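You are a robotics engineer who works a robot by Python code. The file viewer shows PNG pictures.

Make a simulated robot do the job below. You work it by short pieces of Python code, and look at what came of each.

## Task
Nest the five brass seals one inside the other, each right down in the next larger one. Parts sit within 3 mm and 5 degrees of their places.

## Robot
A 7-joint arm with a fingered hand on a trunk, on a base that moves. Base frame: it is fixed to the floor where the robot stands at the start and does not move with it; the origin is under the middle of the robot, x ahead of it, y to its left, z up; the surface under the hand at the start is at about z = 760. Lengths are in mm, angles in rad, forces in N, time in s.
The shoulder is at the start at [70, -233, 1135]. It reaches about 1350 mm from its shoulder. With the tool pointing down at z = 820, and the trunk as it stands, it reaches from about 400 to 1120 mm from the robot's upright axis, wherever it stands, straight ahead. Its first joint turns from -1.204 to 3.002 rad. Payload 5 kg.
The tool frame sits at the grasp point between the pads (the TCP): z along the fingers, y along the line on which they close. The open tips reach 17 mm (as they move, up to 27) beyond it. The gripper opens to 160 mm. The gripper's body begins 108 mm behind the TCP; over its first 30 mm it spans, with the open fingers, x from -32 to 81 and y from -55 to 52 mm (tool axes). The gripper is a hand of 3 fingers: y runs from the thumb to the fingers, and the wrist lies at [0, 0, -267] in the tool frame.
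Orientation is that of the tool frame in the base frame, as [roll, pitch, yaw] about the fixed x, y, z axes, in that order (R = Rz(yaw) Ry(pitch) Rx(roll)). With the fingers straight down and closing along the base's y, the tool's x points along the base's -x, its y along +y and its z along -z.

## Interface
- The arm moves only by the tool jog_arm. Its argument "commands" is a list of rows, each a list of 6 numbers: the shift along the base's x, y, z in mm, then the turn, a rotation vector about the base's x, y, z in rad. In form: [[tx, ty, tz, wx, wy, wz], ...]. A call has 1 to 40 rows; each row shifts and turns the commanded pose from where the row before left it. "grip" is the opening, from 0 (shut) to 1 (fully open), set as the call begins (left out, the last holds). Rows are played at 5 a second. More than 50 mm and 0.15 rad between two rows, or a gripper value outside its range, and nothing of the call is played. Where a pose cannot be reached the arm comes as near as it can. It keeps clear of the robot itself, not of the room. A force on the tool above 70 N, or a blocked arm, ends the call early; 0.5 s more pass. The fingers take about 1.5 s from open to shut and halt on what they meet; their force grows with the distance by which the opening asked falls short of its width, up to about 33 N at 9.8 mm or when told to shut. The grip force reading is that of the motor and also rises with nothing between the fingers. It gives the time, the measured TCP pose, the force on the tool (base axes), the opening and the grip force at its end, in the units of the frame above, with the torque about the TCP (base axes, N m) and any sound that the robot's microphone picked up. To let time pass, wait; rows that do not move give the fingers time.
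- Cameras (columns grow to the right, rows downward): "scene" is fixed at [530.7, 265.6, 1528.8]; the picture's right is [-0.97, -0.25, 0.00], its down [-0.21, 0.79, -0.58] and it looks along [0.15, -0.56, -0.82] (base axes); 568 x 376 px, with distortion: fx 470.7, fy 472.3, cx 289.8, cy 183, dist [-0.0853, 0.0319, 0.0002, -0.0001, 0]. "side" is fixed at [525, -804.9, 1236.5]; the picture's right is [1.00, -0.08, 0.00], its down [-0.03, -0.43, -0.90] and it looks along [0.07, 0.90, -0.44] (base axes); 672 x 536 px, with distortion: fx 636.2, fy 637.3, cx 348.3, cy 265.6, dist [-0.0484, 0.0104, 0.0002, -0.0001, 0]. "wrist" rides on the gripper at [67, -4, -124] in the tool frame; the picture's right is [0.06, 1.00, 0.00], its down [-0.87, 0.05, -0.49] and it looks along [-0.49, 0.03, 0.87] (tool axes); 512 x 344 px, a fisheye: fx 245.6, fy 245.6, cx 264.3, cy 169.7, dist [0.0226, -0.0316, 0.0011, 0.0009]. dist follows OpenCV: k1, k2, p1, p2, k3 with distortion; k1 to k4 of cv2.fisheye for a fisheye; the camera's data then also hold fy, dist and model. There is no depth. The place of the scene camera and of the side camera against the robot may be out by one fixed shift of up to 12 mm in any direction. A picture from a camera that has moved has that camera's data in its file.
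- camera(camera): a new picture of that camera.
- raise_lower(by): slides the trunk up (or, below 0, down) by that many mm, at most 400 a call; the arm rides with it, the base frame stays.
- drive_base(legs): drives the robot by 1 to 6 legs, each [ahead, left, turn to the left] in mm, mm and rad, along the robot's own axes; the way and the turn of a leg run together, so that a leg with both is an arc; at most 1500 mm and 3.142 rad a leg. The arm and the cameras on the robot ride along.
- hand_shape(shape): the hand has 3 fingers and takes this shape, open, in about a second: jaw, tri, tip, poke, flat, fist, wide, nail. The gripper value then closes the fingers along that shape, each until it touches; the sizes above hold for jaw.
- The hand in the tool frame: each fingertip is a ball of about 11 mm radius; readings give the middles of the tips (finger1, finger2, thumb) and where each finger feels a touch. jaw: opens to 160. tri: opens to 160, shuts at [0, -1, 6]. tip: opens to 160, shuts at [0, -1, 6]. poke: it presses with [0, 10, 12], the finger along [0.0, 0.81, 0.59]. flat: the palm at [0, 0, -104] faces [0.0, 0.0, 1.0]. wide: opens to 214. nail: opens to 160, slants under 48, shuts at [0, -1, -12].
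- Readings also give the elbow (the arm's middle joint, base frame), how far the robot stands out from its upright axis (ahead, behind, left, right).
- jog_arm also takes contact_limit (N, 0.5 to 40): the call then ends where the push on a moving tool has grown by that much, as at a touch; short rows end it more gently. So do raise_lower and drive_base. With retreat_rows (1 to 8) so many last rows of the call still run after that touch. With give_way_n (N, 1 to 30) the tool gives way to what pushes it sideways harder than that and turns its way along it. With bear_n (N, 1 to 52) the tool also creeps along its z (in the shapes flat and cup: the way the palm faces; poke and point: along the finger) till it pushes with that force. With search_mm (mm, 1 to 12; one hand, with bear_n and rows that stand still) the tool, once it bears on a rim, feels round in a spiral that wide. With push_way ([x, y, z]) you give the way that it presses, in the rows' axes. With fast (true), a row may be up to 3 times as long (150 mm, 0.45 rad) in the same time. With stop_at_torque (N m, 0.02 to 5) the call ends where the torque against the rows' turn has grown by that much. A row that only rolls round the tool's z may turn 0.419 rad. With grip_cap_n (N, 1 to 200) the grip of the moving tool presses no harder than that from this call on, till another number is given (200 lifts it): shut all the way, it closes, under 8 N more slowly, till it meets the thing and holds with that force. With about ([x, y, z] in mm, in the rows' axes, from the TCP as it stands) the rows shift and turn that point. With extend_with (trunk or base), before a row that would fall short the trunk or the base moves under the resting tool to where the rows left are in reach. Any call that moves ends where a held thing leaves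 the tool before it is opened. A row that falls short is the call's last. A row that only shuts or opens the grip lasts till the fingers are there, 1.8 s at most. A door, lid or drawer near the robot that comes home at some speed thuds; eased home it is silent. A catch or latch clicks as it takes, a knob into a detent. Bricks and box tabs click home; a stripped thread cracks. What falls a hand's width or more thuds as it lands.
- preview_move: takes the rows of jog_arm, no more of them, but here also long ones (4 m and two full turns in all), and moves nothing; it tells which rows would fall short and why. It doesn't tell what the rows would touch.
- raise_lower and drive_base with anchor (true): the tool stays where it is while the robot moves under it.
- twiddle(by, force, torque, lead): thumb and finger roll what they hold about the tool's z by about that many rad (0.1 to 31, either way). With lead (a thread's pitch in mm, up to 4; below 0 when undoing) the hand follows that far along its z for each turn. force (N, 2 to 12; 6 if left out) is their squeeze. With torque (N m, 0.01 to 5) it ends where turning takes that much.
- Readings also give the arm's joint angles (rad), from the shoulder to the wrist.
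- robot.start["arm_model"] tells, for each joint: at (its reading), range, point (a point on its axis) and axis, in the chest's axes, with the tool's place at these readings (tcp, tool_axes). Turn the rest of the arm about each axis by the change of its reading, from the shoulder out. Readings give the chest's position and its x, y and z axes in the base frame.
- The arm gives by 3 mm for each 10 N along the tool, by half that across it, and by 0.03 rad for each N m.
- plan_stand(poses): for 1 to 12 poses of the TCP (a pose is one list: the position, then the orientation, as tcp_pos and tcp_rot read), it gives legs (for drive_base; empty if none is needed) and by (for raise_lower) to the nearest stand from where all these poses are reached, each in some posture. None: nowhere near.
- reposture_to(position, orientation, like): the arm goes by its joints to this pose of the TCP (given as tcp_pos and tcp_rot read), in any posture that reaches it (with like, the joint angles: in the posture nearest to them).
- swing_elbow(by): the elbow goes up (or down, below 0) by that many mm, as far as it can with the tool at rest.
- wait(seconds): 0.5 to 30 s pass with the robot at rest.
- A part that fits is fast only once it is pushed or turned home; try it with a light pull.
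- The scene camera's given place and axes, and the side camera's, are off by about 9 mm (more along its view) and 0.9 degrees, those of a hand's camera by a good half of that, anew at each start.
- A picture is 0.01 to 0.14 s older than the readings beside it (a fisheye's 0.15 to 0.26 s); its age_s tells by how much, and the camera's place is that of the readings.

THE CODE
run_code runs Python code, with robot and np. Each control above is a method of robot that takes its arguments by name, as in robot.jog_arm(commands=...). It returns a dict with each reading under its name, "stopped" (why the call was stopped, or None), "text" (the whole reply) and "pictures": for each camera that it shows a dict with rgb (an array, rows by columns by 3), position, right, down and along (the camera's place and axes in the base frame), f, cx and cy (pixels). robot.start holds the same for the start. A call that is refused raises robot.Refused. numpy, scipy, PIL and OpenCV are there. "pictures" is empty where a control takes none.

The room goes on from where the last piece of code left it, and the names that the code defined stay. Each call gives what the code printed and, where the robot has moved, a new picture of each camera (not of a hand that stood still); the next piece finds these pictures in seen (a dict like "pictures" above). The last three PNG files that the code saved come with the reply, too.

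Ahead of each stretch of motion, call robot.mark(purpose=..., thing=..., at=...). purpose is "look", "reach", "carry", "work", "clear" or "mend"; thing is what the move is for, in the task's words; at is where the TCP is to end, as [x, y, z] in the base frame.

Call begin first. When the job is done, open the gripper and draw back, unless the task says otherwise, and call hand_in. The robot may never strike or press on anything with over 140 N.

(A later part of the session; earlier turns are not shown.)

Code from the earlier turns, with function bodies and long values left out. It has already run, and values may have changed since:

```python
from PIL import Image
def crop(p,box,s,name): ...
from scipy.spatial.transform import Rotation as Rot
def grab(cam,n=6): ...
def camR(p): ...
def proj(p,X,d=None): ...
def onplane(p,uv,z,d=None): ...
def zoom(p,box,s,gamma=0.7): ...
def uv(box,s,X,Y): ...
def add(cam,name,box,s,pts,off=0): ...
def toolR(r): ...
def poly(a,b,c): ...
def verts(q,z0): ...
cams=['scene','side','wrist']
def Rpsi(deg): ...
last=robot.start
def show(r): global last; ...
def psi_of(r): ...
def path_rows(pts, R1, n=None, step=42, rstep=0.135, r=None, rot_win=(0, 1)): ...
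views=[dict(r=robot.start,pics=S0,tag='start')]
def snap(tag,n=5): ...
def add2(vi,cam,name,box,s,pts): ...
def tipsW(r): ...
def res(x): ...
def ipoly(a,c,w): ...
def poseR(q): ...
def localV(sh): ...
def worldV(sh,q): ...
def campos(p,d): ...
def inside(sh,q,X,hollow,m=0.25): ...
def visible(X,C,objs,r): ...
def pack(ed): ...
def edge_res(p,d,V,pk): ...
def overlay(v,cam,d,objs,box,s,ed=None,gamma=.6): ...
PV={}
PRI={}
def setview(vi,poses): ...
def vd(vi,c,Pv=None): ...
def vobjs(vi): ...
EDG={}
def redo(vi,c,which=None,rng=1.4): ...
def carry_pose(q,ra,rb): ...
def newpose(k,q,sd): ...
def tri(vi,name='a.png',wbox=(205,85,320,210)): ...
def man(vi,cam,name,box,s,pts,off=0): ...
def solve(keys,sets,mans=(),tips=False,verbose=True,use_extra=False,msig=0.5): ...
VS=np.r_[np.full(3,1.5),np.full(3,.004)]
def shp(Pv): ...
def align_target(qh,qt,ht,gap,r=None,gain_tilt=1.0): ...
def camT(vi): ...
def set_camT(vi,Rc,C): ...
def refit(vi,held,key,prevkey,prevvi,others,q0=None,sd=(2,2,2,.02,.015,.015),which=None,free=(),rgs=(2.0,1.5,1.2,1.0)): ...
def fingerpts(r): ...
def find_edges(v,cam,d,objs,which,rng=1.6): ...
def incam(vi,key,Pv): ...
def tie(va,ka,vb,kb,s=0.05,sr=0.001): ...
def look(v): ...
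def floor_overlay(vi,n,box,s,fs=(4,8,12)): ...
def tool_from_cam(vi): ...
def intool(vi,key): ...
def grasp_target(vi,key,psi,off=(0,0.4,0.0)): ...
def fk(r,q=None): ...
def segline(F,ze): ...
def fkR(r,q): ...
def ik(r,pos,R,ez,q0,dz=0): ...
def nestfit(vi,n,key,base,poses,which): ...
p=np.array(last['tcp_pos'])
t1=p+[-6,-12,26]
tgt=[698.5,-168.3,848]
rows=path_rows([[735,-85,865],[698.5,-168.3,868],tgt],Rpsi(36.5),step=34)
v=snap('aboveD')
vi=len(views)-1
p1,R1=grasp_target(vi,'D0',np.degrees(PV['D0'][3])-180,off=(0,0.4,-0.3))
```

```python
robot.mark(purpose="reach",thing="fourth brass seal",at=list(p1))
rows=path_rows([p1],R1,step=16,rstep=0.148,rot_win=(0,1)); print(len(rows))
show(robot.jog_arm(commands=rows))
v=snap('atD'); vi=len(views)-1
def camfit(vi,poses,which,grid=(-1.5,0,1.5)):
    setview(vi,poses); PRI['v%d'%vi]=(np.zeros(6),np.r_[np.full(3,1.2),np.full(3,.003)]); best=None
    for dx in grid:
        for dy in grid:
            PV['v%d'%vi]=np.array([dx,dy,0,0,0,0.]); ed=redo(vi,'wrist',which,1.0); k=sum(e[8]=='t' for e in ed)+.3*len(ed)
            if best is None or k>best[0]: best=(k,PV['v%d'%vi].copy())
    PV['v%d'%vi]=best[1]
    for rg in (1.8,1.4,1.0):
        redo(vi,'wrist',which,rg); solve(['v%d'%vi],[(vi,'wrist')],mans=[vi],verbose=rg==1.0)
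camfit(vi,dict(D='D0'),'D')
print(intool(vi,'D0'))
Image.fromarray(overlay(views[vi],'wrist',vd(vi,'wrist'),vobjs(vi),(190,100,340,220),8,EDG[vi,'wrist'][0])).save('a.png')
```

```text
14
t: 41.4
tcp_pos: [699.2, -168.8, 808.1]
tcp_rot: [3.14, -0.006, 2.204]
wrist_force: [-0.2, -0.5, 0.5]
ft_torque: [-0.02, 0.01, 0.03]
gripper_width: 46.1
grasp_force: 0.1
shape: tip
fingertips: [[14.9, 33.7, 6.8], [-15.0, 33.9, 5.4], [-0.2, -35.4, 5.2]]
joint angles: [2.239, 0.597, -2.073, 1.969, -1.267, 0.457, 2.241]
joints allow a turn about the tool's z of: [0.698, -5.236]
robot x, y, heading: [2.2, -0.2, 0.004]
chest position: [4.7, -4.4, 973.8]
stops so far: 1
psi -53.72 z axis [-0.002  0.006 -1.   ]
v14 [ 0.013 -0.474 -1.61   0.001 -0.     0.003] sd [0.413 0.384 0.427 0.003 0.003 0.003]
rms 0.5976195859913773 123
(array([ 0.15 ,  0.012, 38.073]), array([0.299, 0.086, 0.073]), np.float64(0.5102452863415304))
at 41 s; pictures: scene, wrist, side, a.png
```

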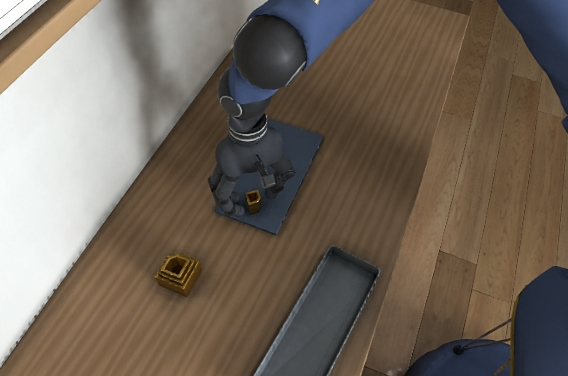

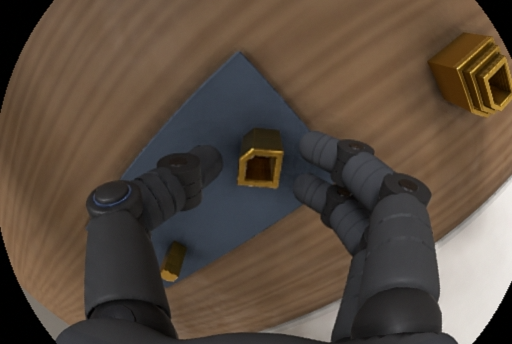

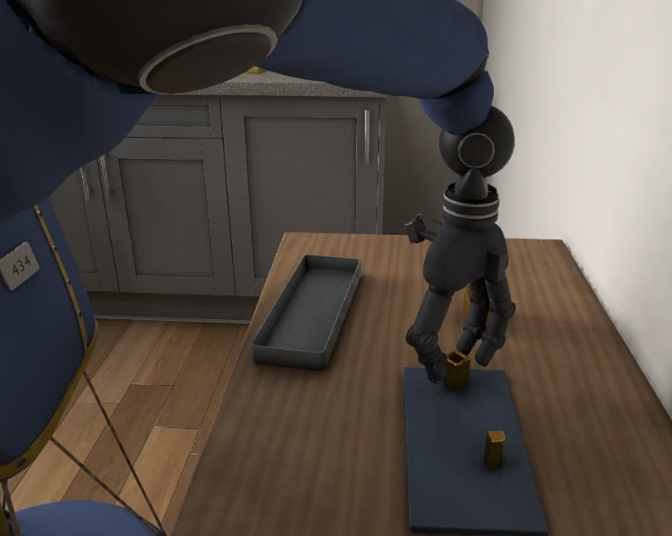

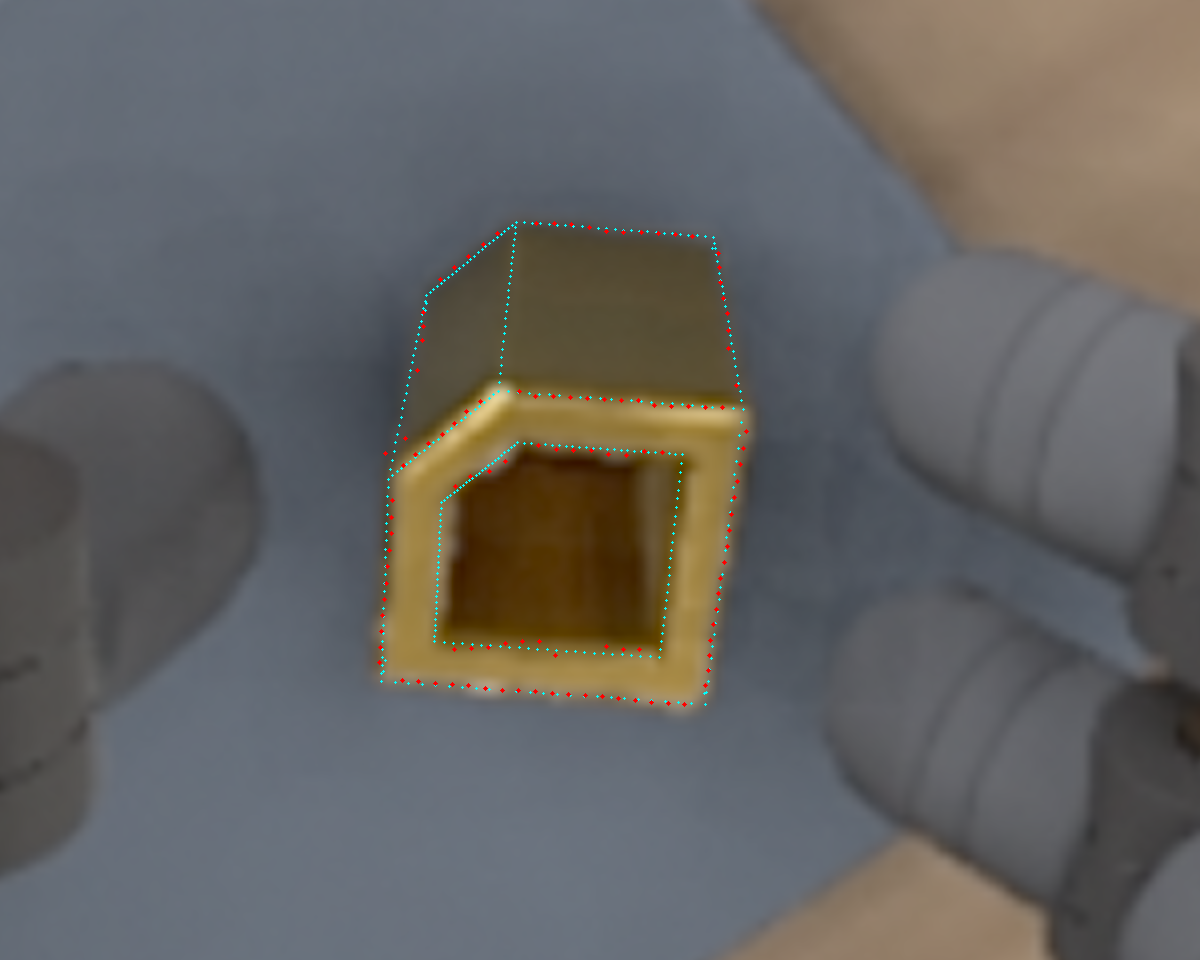

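```python
show(robot.jog_arm(commands=[[0]*6],grip=0.0,grip_cap_n=12))
v=snap('gripD'); vi=len(views)-1
newpose('D1',PV['D0'],[2,2,.5,.05,.03,.03]); setview(vi,dict(D='D1'))
Rc,C=camT(vi-1); set_camT(vi,Rc,C)
for rg in (2.2,1.6,1.0):
    for c in cams: redo(vi,c,'D',rg)
    solve(['D1'],[(vi,c) for c in cams],verbose=rg==1.0)
print(intool(vi,'D1'))
Image.fromarray(overlay(views[vi],'wrist',vd(vi,'wrist'),vobjs(vi),(190,100,340,220),8,EDG[vi,'wrist'][0])).save('a.png')
```

```text
t: 42.9
tcp_pos: [699.2, -168.9, 807.9]
tcp_rot: [3.14, -0.006, 2.205]
wrist_force: [0.1, 0.0, -0.4]
mean force: [0.25, -0.06, 0.15]
ft_torque: [0.02, -0.02, -0.02]
gripper_width: 22.5
grasp_force: 12.1
shape: tip
fingertips: [[14.5, 22.1, 5.9], [-15.3, 21.3, 5.6], [0.4, -21.8, 4.9]]
touch: [[13.0, 14.3, 5.5], [-13.7, 13.5, 6.3], [0.1, -12.6, 4.9]]
joint angles: [2.239, 0.597, -2.073, 1.969, -1.267, 0.457, 2.239]
joints allow a turn about the tool's z of: [0.698, -5.236]
robot x, y, heading: [2.2, -0.2, 0.004]
chest position: [4.7, -4.4, 973.7]
stops so far: 1
psi -53.66 z axis [-0.002  0.006 -1.   ]
D1 [ 698.447 -168.267  771.193] yaw,tilts [125.127  -0.07    0.241] sd [0.21 0.23 0.13] [0.4  0.35 0.33]
rms 0.5410616668263338 191
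(array([-0.194, -0.371, 38.107]), array([-0.102, -0.14 ,  0.108]), np.float64(1.2549577968740184))
at 43 s; pictures: scene, wrist, side, a.png
```

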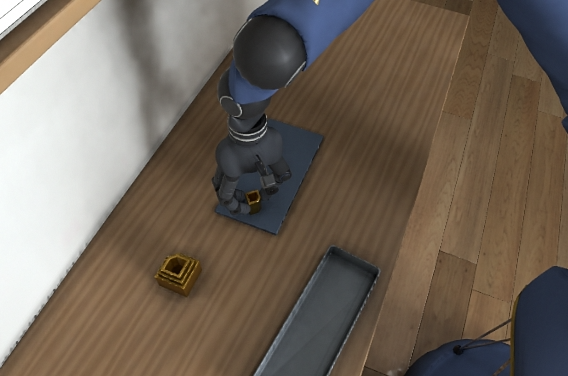

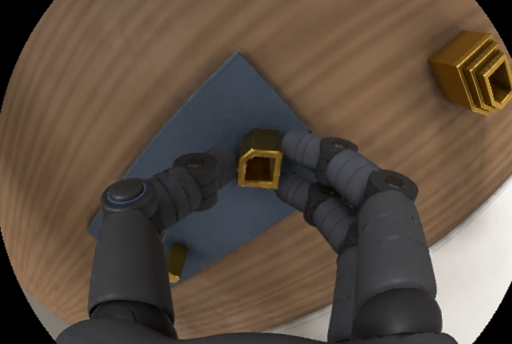

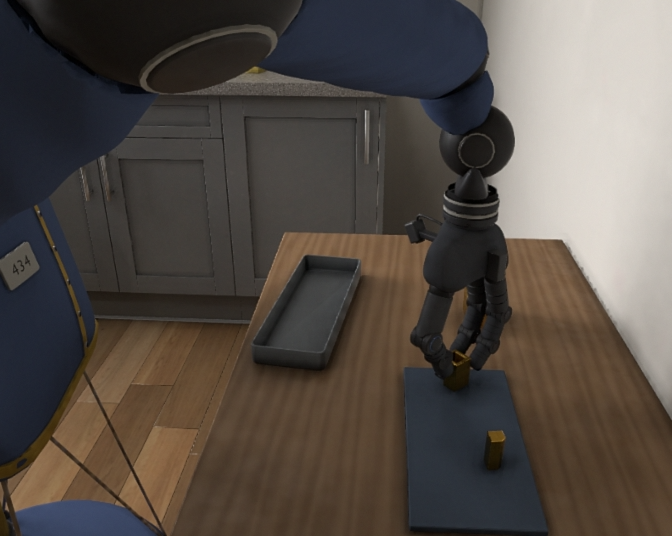

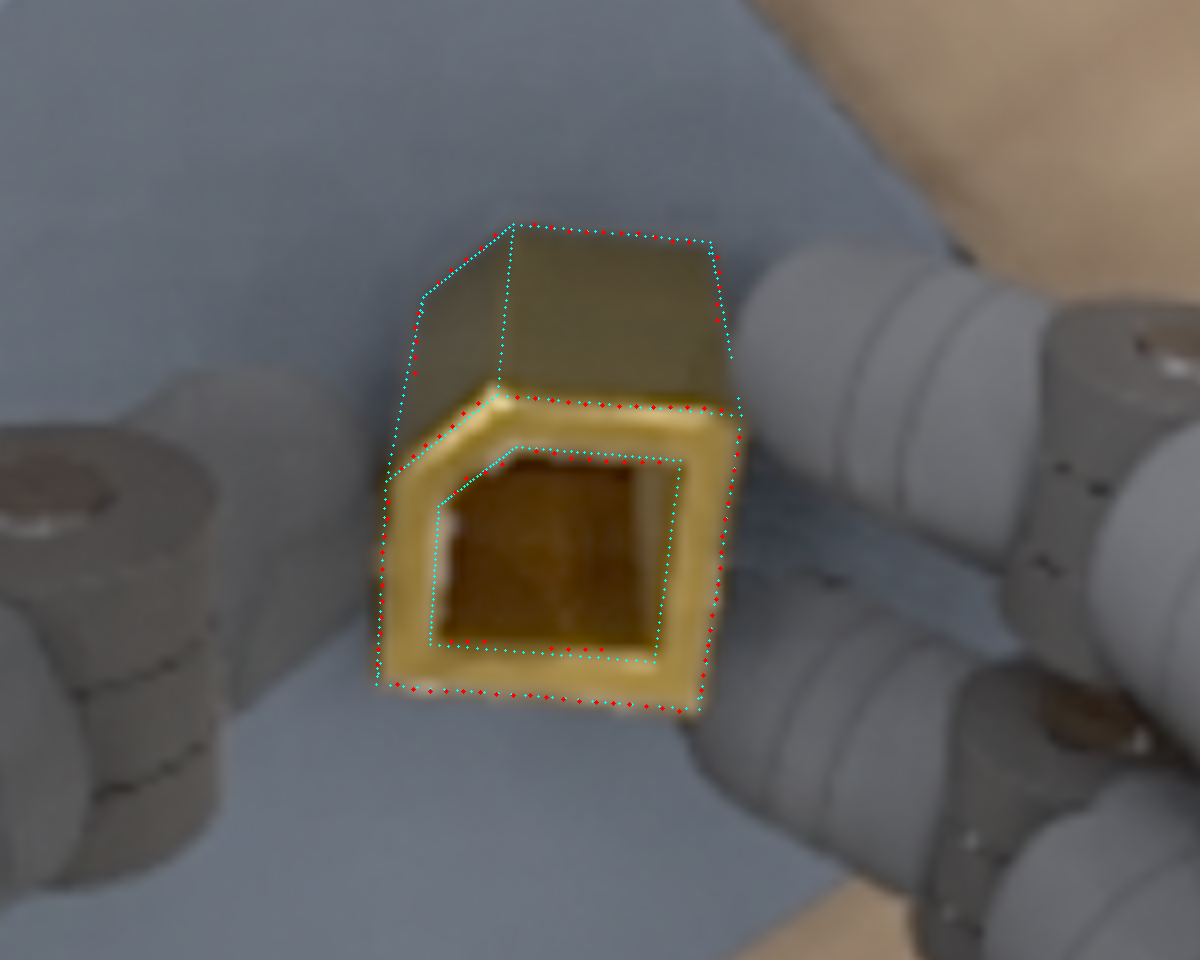

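```python
def place_target(vi,key,base,gap,gain_tilt=1.0):
    p,R=tool_from_cam(vi); qh=PV[key]; qt=PV[base]
    M=poseR(np.r_[qt[:4],qh[4:]*(1-gain_tilt)])@poseR(qh).T
    goal=qt[:3]+[0,0,38.05+gap]+M@(p-qh[:3])
    return np.array(last['tcp_pos'])+goal-p, M@toolR(last)
vgD=vi
p1,R1=place_target(vi,'D1','C4',7.0,0.5); print(p1,np.degrees(Rot.from_matrix(R1@toolR(last).T).as_rotvec()))
robot.mark(purpose="carry",thing="fourth brass seal",at=list(p1))
p=np.array(last['tcp_pos'])
rows=path_rows([p+[0,0,62],[735,-95,875],p1+[-6,-12,10],p1],R1,step=30,rstep=0.148,rot_win=(0.05,0.97))
print(len(rows)); print((np.cumsum(np.array(rows)[:,:3],0)+p).round())
show(robot.jog_arm(commands=rows))
v=snap('DoverC'); look(v); print(len(views)-1)
```

```text
[782.722  -0.528 860.526] [  0.45    0.069 137.456]
24
[[ 699. -169.  813.]
 [ 700. -168.  818.]
 [ 700. -167.  825.]
 [ 702. -164.  831.]
 [ 704. -160.  838.]
 [ 707. -154.  845.]
 [ 710. -146.  851.]
 [ 714. -138.  856.]
 [ 719. -128.  860.]
 [ 724. -118.  863.]
 [ 729. -108.  865.]
 [ 734.  -97.  867.]
 [ 740.  -87.  868.]
 [ 745.  -76.  869.]
 [ 750.  -66.  869.]
 [ 755.  -56.  869.]
 [ 760.  -46.  869.]
 [ 764.  -37.  868.]
 [ 768.  -29.  868.]
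 [ 772.  -22.  867.]
 [ 776.  -15.  865.]
 [ 778.   -9.  864.]
 [ 781.   -4.  863.]
 [ 783.   -1.  861.]]
t: 48.1
tcp_pos: [782.3, 0.9, 860.5]
tcp_rot: [3.131, 0.001, -1.688]
wrist_force: [-0.1, 1.0, -1.5]
ft_torque: [-0.03, 0.02, -0.01]
gripper_width: 21.7
grasp_force: 12.5
shape: tip
fingertips: [[14.5, 22.1, 5.9], [-15.3, 21.3, 5.6], [0.4, -21.8, 4.9]]
touch: [[13.5, 13.7, 6.0], [-13.1, 13.3, 7.2], [0.3, -11.8, 4.8]]
joint angles: [2.349, 0.192, -2.255, 1.655, -1.005, 0.723, -0.051]
joints allow a turn about the tool's z of: [3.142, -3.142]
robot x, y, heading: [2.2, -0.2, 0.004]
chest position: [4.5, -3.6, 974.0]
stops so far: 1
psi 83.29 z axis [-0.01   0.002 -1.   ]
16
at 48 s; pictures: scene, wrist, side, a.png, b.png
```

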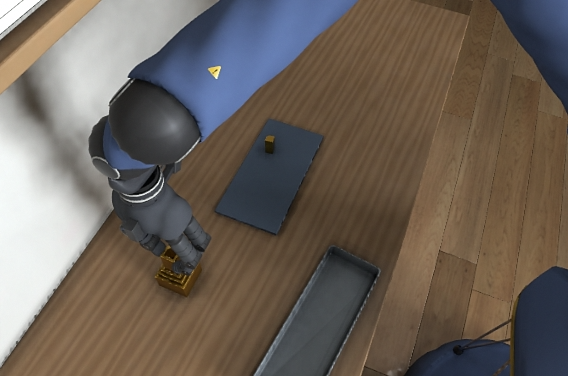

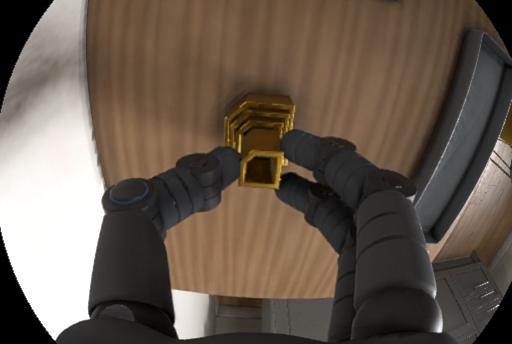

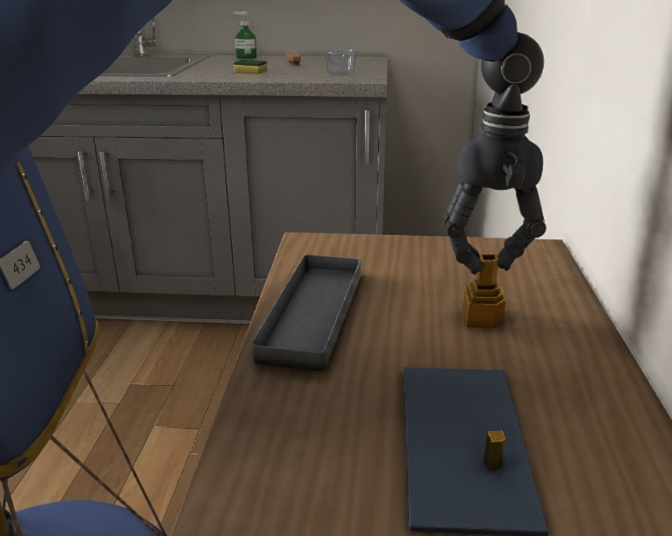

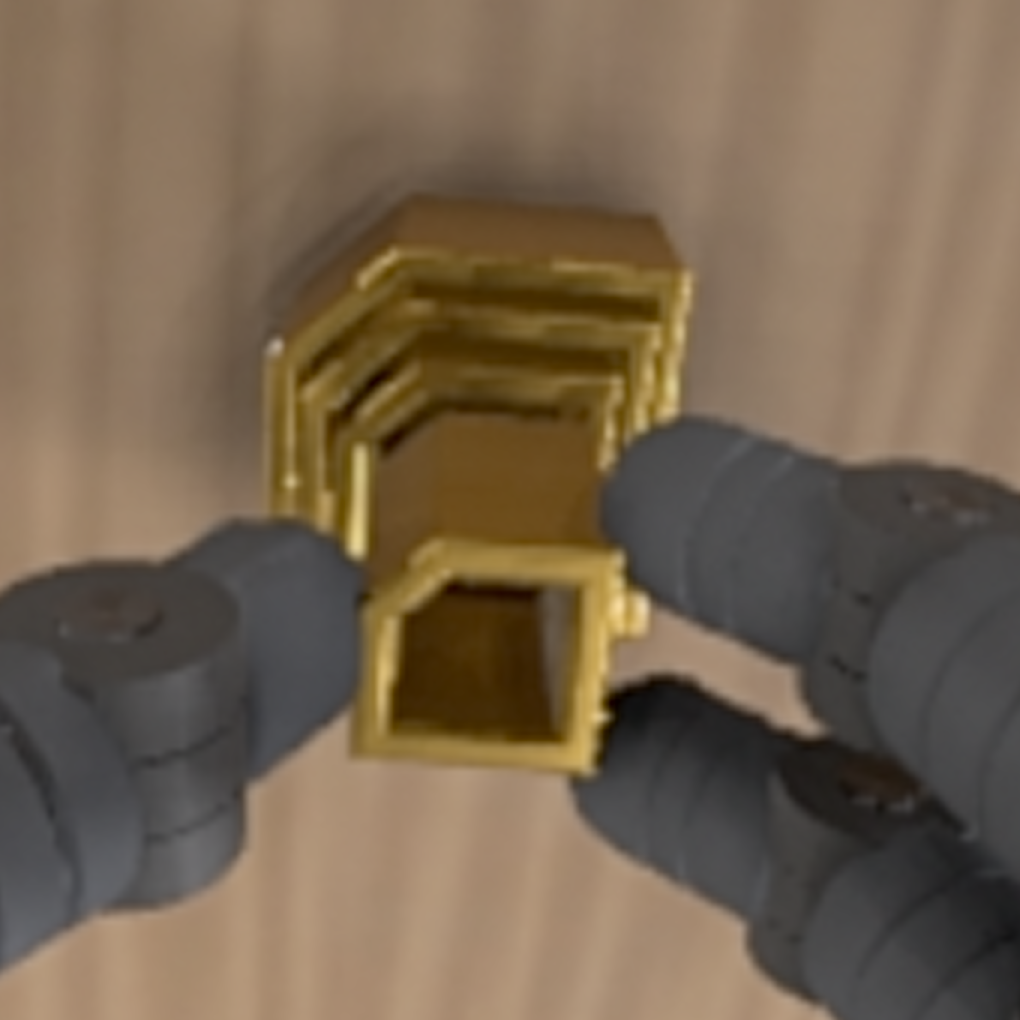

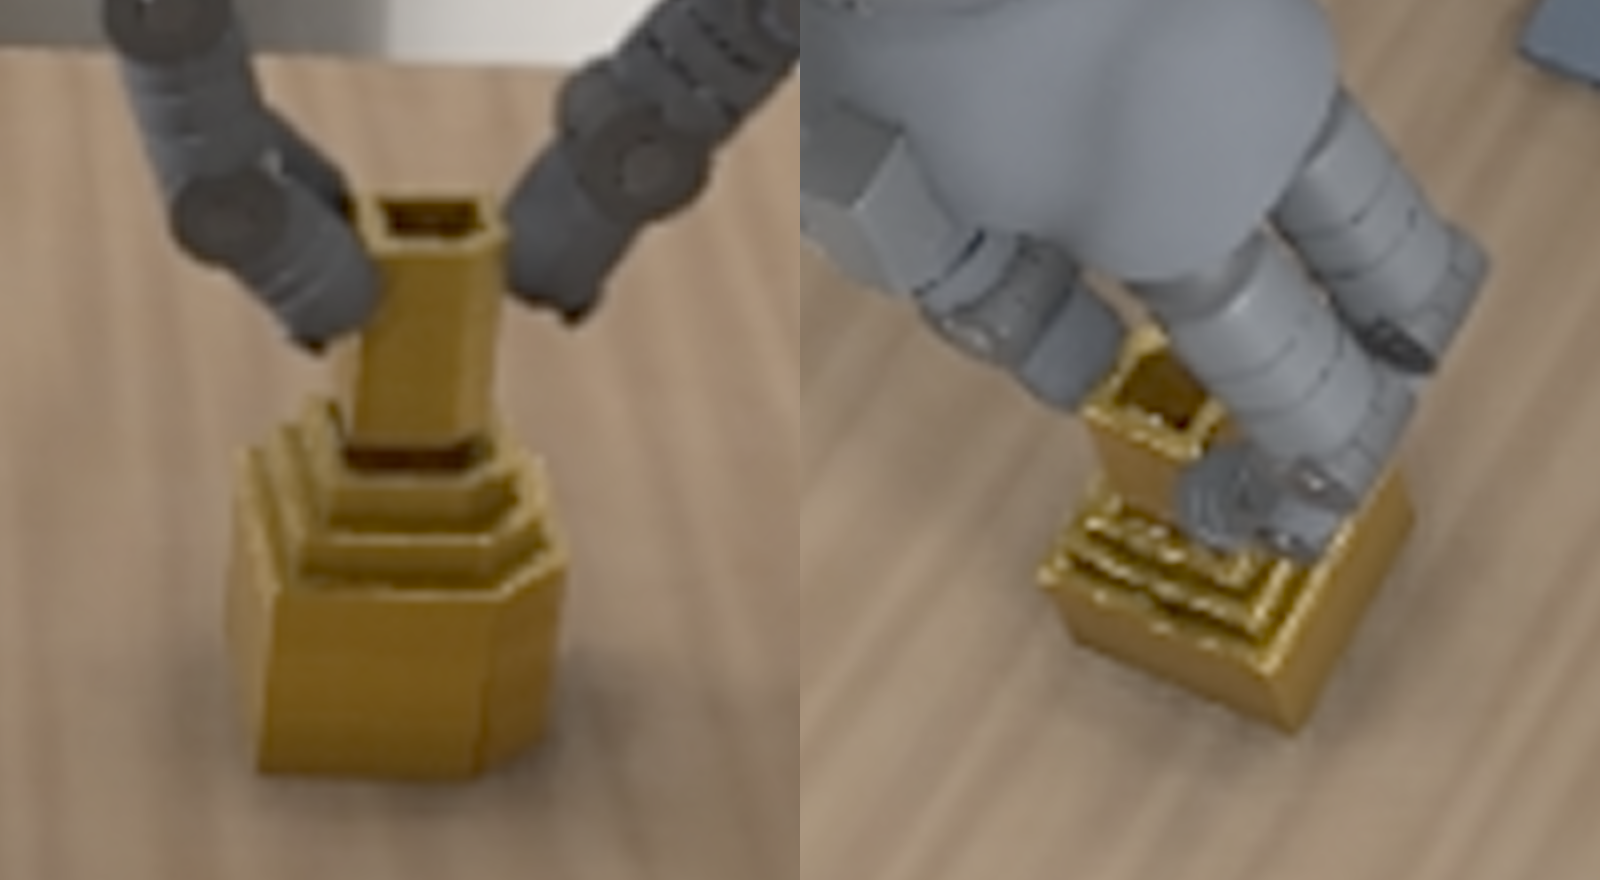

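```python
vi=16
newpose('D2',PV['C4']+[0,0,44,0,0,0],[4,4,4,.03,.02,.02]); setview(vi,dict(A='A0',B='B4',C='C4',D='D2')); PRI['v16']=(np.zeros(6),VS)
man(vi,'wrist','A',(180,60),6,{0:(392,247),1:(264,350),4:(693,268),5:(412,193),9:(657,216)})
man(vi,'wrist','C',(180,60),6,{0:(418,358),4:(624,376)})
man(vi,'wrist','D',(180,60),6,{0:(438,536),1:(363,603),2:(352,757),3:(596,775),4:(622,550),5:(446,412),9:(592,422)})
man(vi,'side','D',(435,230),8,{0:(468,254),1:(502,236),2:(487,196),3:(355,193),4:(368,252),9:(352,443),5:(455,446)})
man(vi,'scene','D',(125,205),8,{2:(1082,412),3:(1190,458)},800)
solve(['D2','v16'],[],mans=[vi],verbose=True)
for it,rg in enumerate([1.4,1.2,1.0]):
    for c in cams: redo(vi,c,'ABCD',rg)
    solve(['D2','v16'],[(vi,c) for c in cams],mans=[vi],verbose=it==2)
print(PV['D2'][:3]-PV['C4'][:3]-[0,0,38.05],np.degrees(PV['D2'][3:]-PV['C4'][3:]), intool(vi,'D2'))
tri(vi)
```

```text
D2 [780.709  -0.22  823.274] yaw,tilts [-97.528   0.531  -0.745] sd [0.27 0.34 0.32] [0.47 0.44 0.41]
v16 [ 0.754 -0.338 -1.357 -0.004 -0.005 -0.003] sd [0.576 0.583 0.723 0.003 0.003 0.003]
rms 0.8445948343659636 58
D2 [780.914  -0.437 823.197] yaw,tilts [-97.795   0.199  -0.892] sd [0.18 0.14 0.19] [0.35 0.22 0.31]
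v16 [ 0.222 -0.134 -2.127 -0.005 -0.008 -0.002] sd [0.502 0.431 0.365 0.002 0.003 0.002]
rms 0.6683689121882357 553
[-1.336 -0.817  6.379] [-0.379  0.199 -0.892] (array([-0.448, -0.502, 37.989]), array([-0.122,  0.741,  0.011]), np.float64(1.2676952267662436))
at 48 s; pictures: a.png, b.png
```

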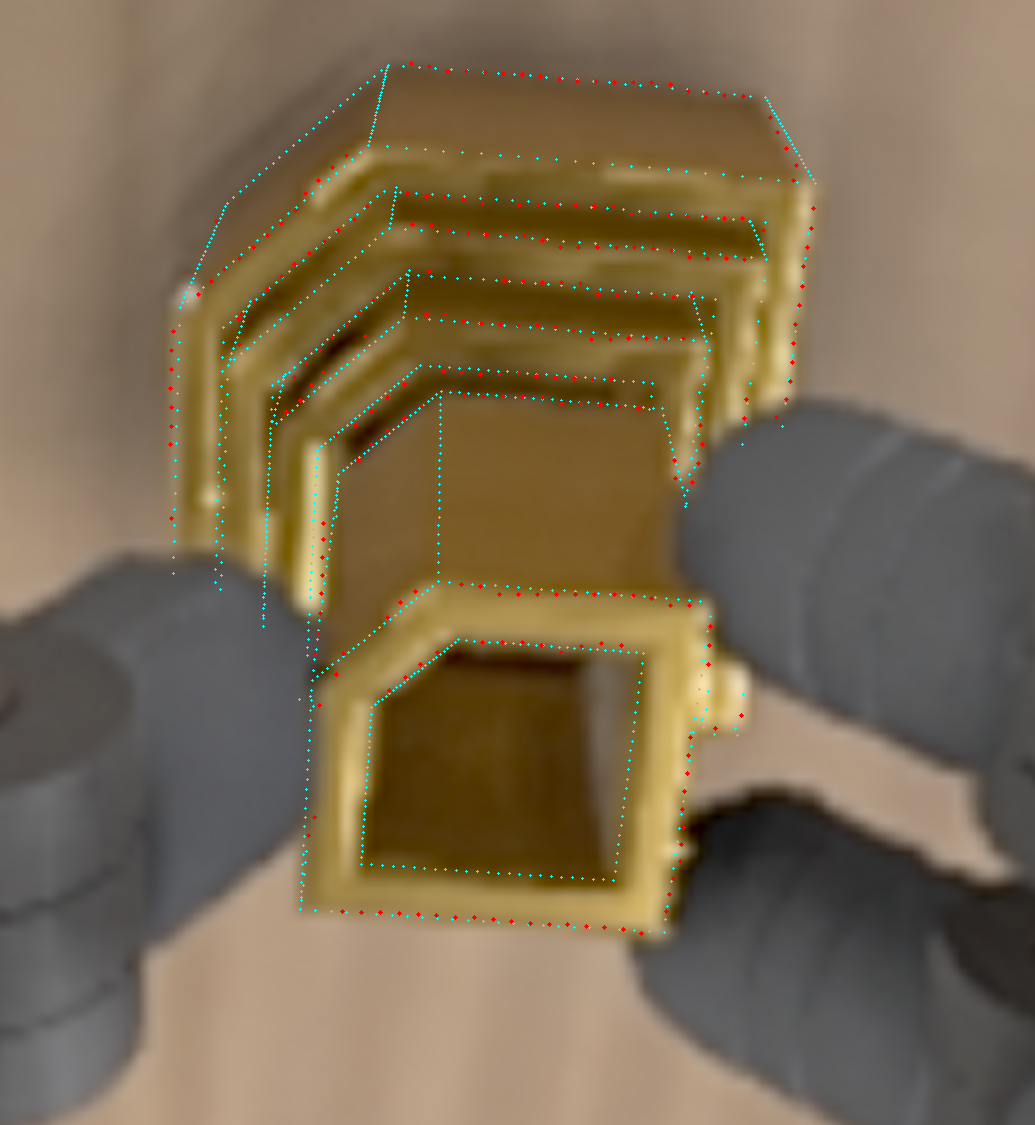

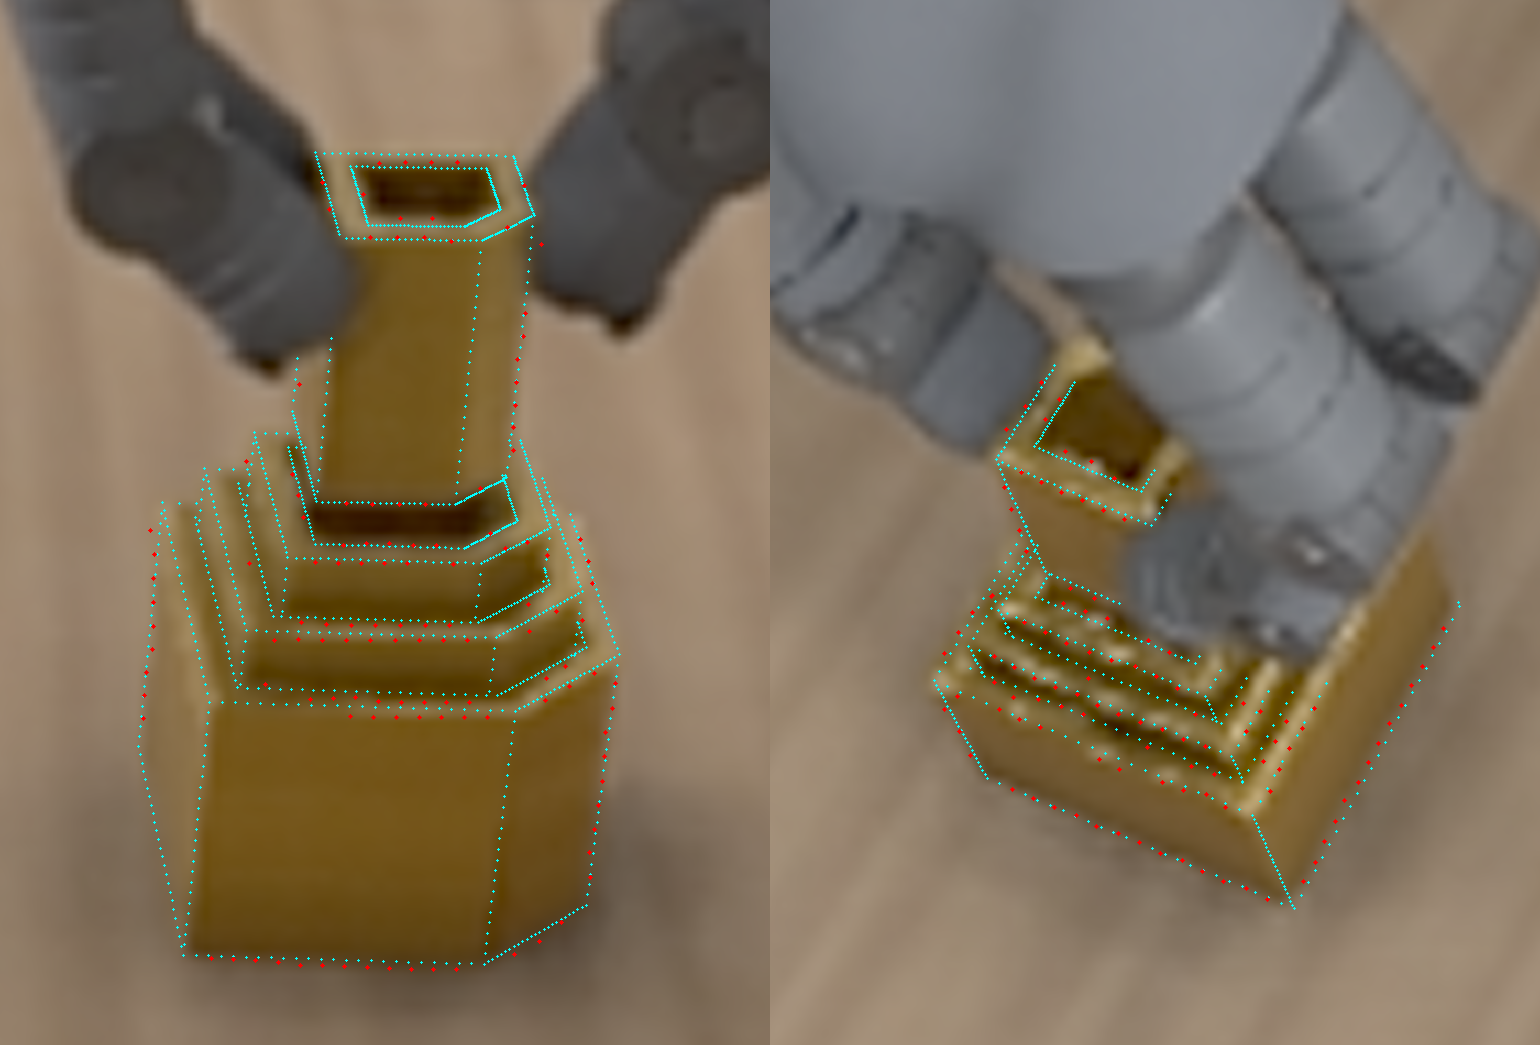

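```python
p=np.array(last['tcp_pos'])
robot.mark(purpose="carry",thing="fourth brass seal",at=list(p+[1.5,0.8,-25.4]))
rows=[[1.5,0.8,-1.9,0,0.006,0.006],[0,0,-2,0,0,0],[0,0,-2.5,0,0,0],[0,0,-2.5,0,0,0],[0,0,-3,0,0,0],[0,0,-4,0,0,0],[0,0,-4,0,0,0],[0,0,-3.5,0,0,0],[0,0,-2,0,0,0]]
show(robot.jog_arm(commands=rows,contact_limit=4)); print(last['stopped'])
v=snap('Din',3); look(v)
```

```text
t: 49.9
tcp_pos: [783.8, 2.2, 852.9]
tcp_rot: [3.13, 0.003, -1.681]
wrist_force: [-0.2, -0.7, -0.9]
ft_torque: [-0.05, 0.03, 0.0]
gripper_width: 21.8
grasp_force: 12.2
shape: tip
fingertips: [[14.5, 22.1, 5.9], [-15.3, 21.3, 5.6], [0.4, -21.8, 4.9]]
touch: [[13.0, 14.5, 6.5], [-13.1, 13.3, 6.6], [0.5, -12.3, 4.0]]
joint angles: [2.337, 0.19, -2.253, 1.655, -1.004, 0.712, -0.056]
joints allow a turn about the tool's z of: [3.142, -3.142]
robot x, y, heading: [2.2, -0.2, 0.004]
chest position: [4.3, -3.7, 974.0]
stops so far: 1
stopped in row 6: the force on the tool changed by as much as was asked; the commanded pose now lies on the row's line, as far along as the tool got
psi 83.69 z axis [-0.011  0.004 -1.   ]
stopped in row 6: the force on the tool changed by as much as was asked; the commanded pose now lies on the row's line, as far along as the tool got
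at 50 s; pictures: scene, wrist, side, a.png, b.png
```

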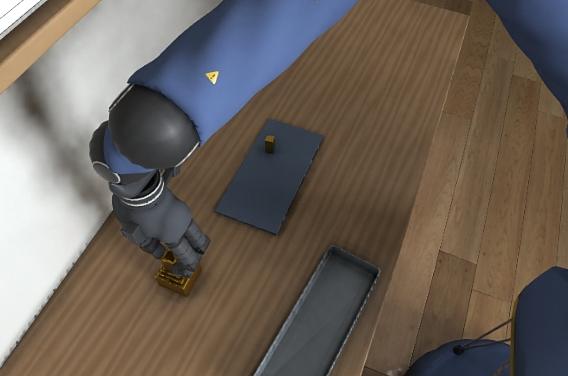

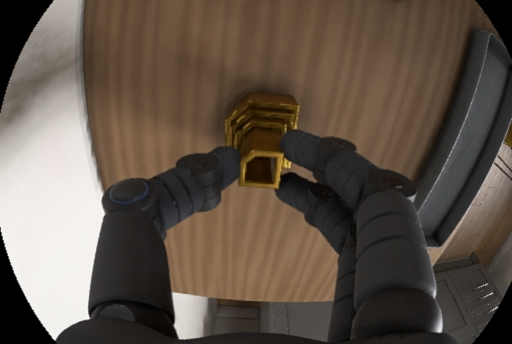

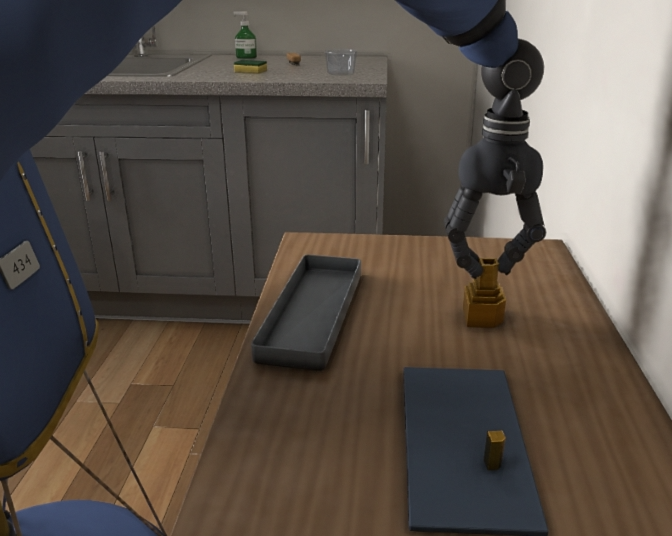

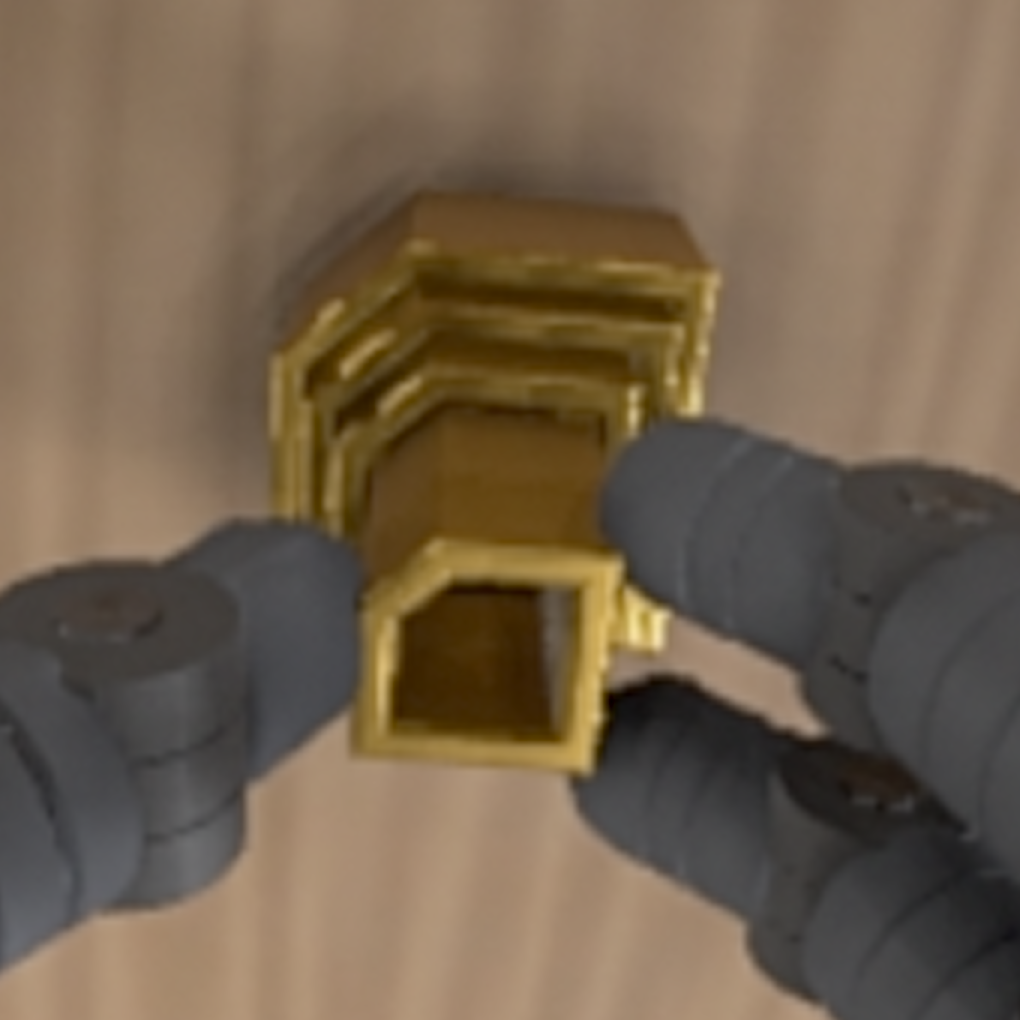

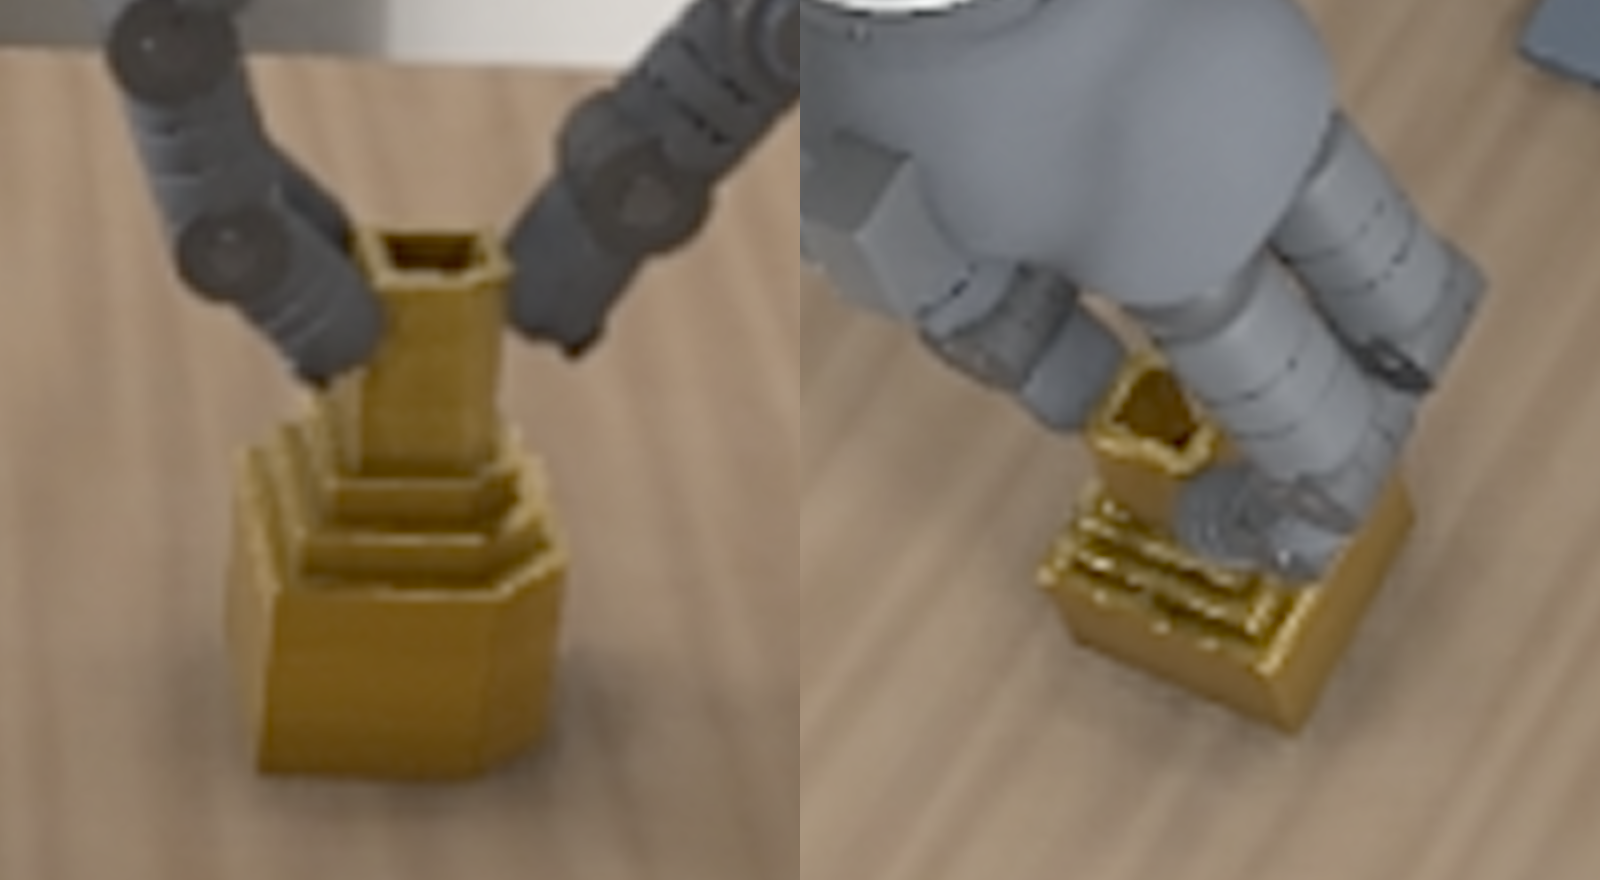

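```python
v=snap('Dtouch',6); vi=len(views)-1
refit(vi,'D','D3','D2',16,dict(A='A0',B='B4',C='C4'),q0=PV['D2']+[1.5,0.8,-7,0.006,0,0.004],rgs=(2,1.5,1.2))
print(PV['D3'][:3]-PV['C4'][:3]-[0,0,38.05],np.degrees(PV['D3'][3:]-PV['C4'][3:]))
extra=[tie(16,'D2',vi,'D3',0.15,0.004)]
newpose('C5',PV['C4'],[.5,.5,.05,.01,1e-4,1e-4]); views[vi]['poses']['C']='C5'; views[16]['poses']['C']='C5'
sets=[(k,c) for k in (16,vi) for c in cams]
for it in range(2):
    for s in sets: redo(*s,which='ABCD',rng=1.1)
    solve(['D2','D3','C5','v16','v%d'%vi],sets,mans=[16],use_extra=True,verbose=it==1)
for k in('D2','D3'): print(PV[k][:3]-PV['C5'][:3]-[0,0,38.05],np.degrees(PV[k][3:]-PV['C5'][3:]))
tri(vi)
Image.fromarray(np.hstack([zoom(views[k]['pics']['wrist'],(222,105,298,175),11,.55) for k in (16,vi)])).save('c.png')
```

```text
D3 [782.263   1.232 815.959] yaw,tilts [-97.264   0.34   -0.095] sd [0.25 0.19 0.24] [0.48 0.27 0.42]
v18 [-1.172 -0.26  -1.485 -0.    -0.008  0.001] sd [0.604 0.479 0.369 0.003 0.003 0.003]
rms 0.6584105042853221 505
[ 0.012  0.852 -0.859] [ 0.152  0.34  -0.095]
D2 [780.775  -0.464 823.2  ] yaw,tilts [-97.814   0.127  -0.684] sd [0.16 0.13 0.18] [0.31 0.2  0.27]
D3 [782.597   1.401 815.974] yaw,tilts [-97.234   0.505  -0.664] sd [0.17 0.14 0.23] [0.34 0.22 0.31]
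C5 [782.174   0.43  778.743] yaw,tilts [-97.831  -0.     -0.   ] sd [0.12 0.07 0.05] [0.33 0.01 0.01]
v16 [ 0.31  -0.06  -2.094 -0.005 -0.007 -0.002] sd [0.505 0.437 0.304 0.002 0.003 0.002]
v18 [-1.122 -0.072 -1.6   -0.001 -0.008  0.001] sd [0.614 0.493 0.316 0.003 0.003 0.003]
rms 0.6632244051826938 1075
[-1.399 -0.895  6.407] [ 0.016  0.127 -0.684]
[ 0.423  0.97  -0.819] [ 0.596  0.505 -0.664]
at 50 s; pictures: a.png, b.png, c.png
```

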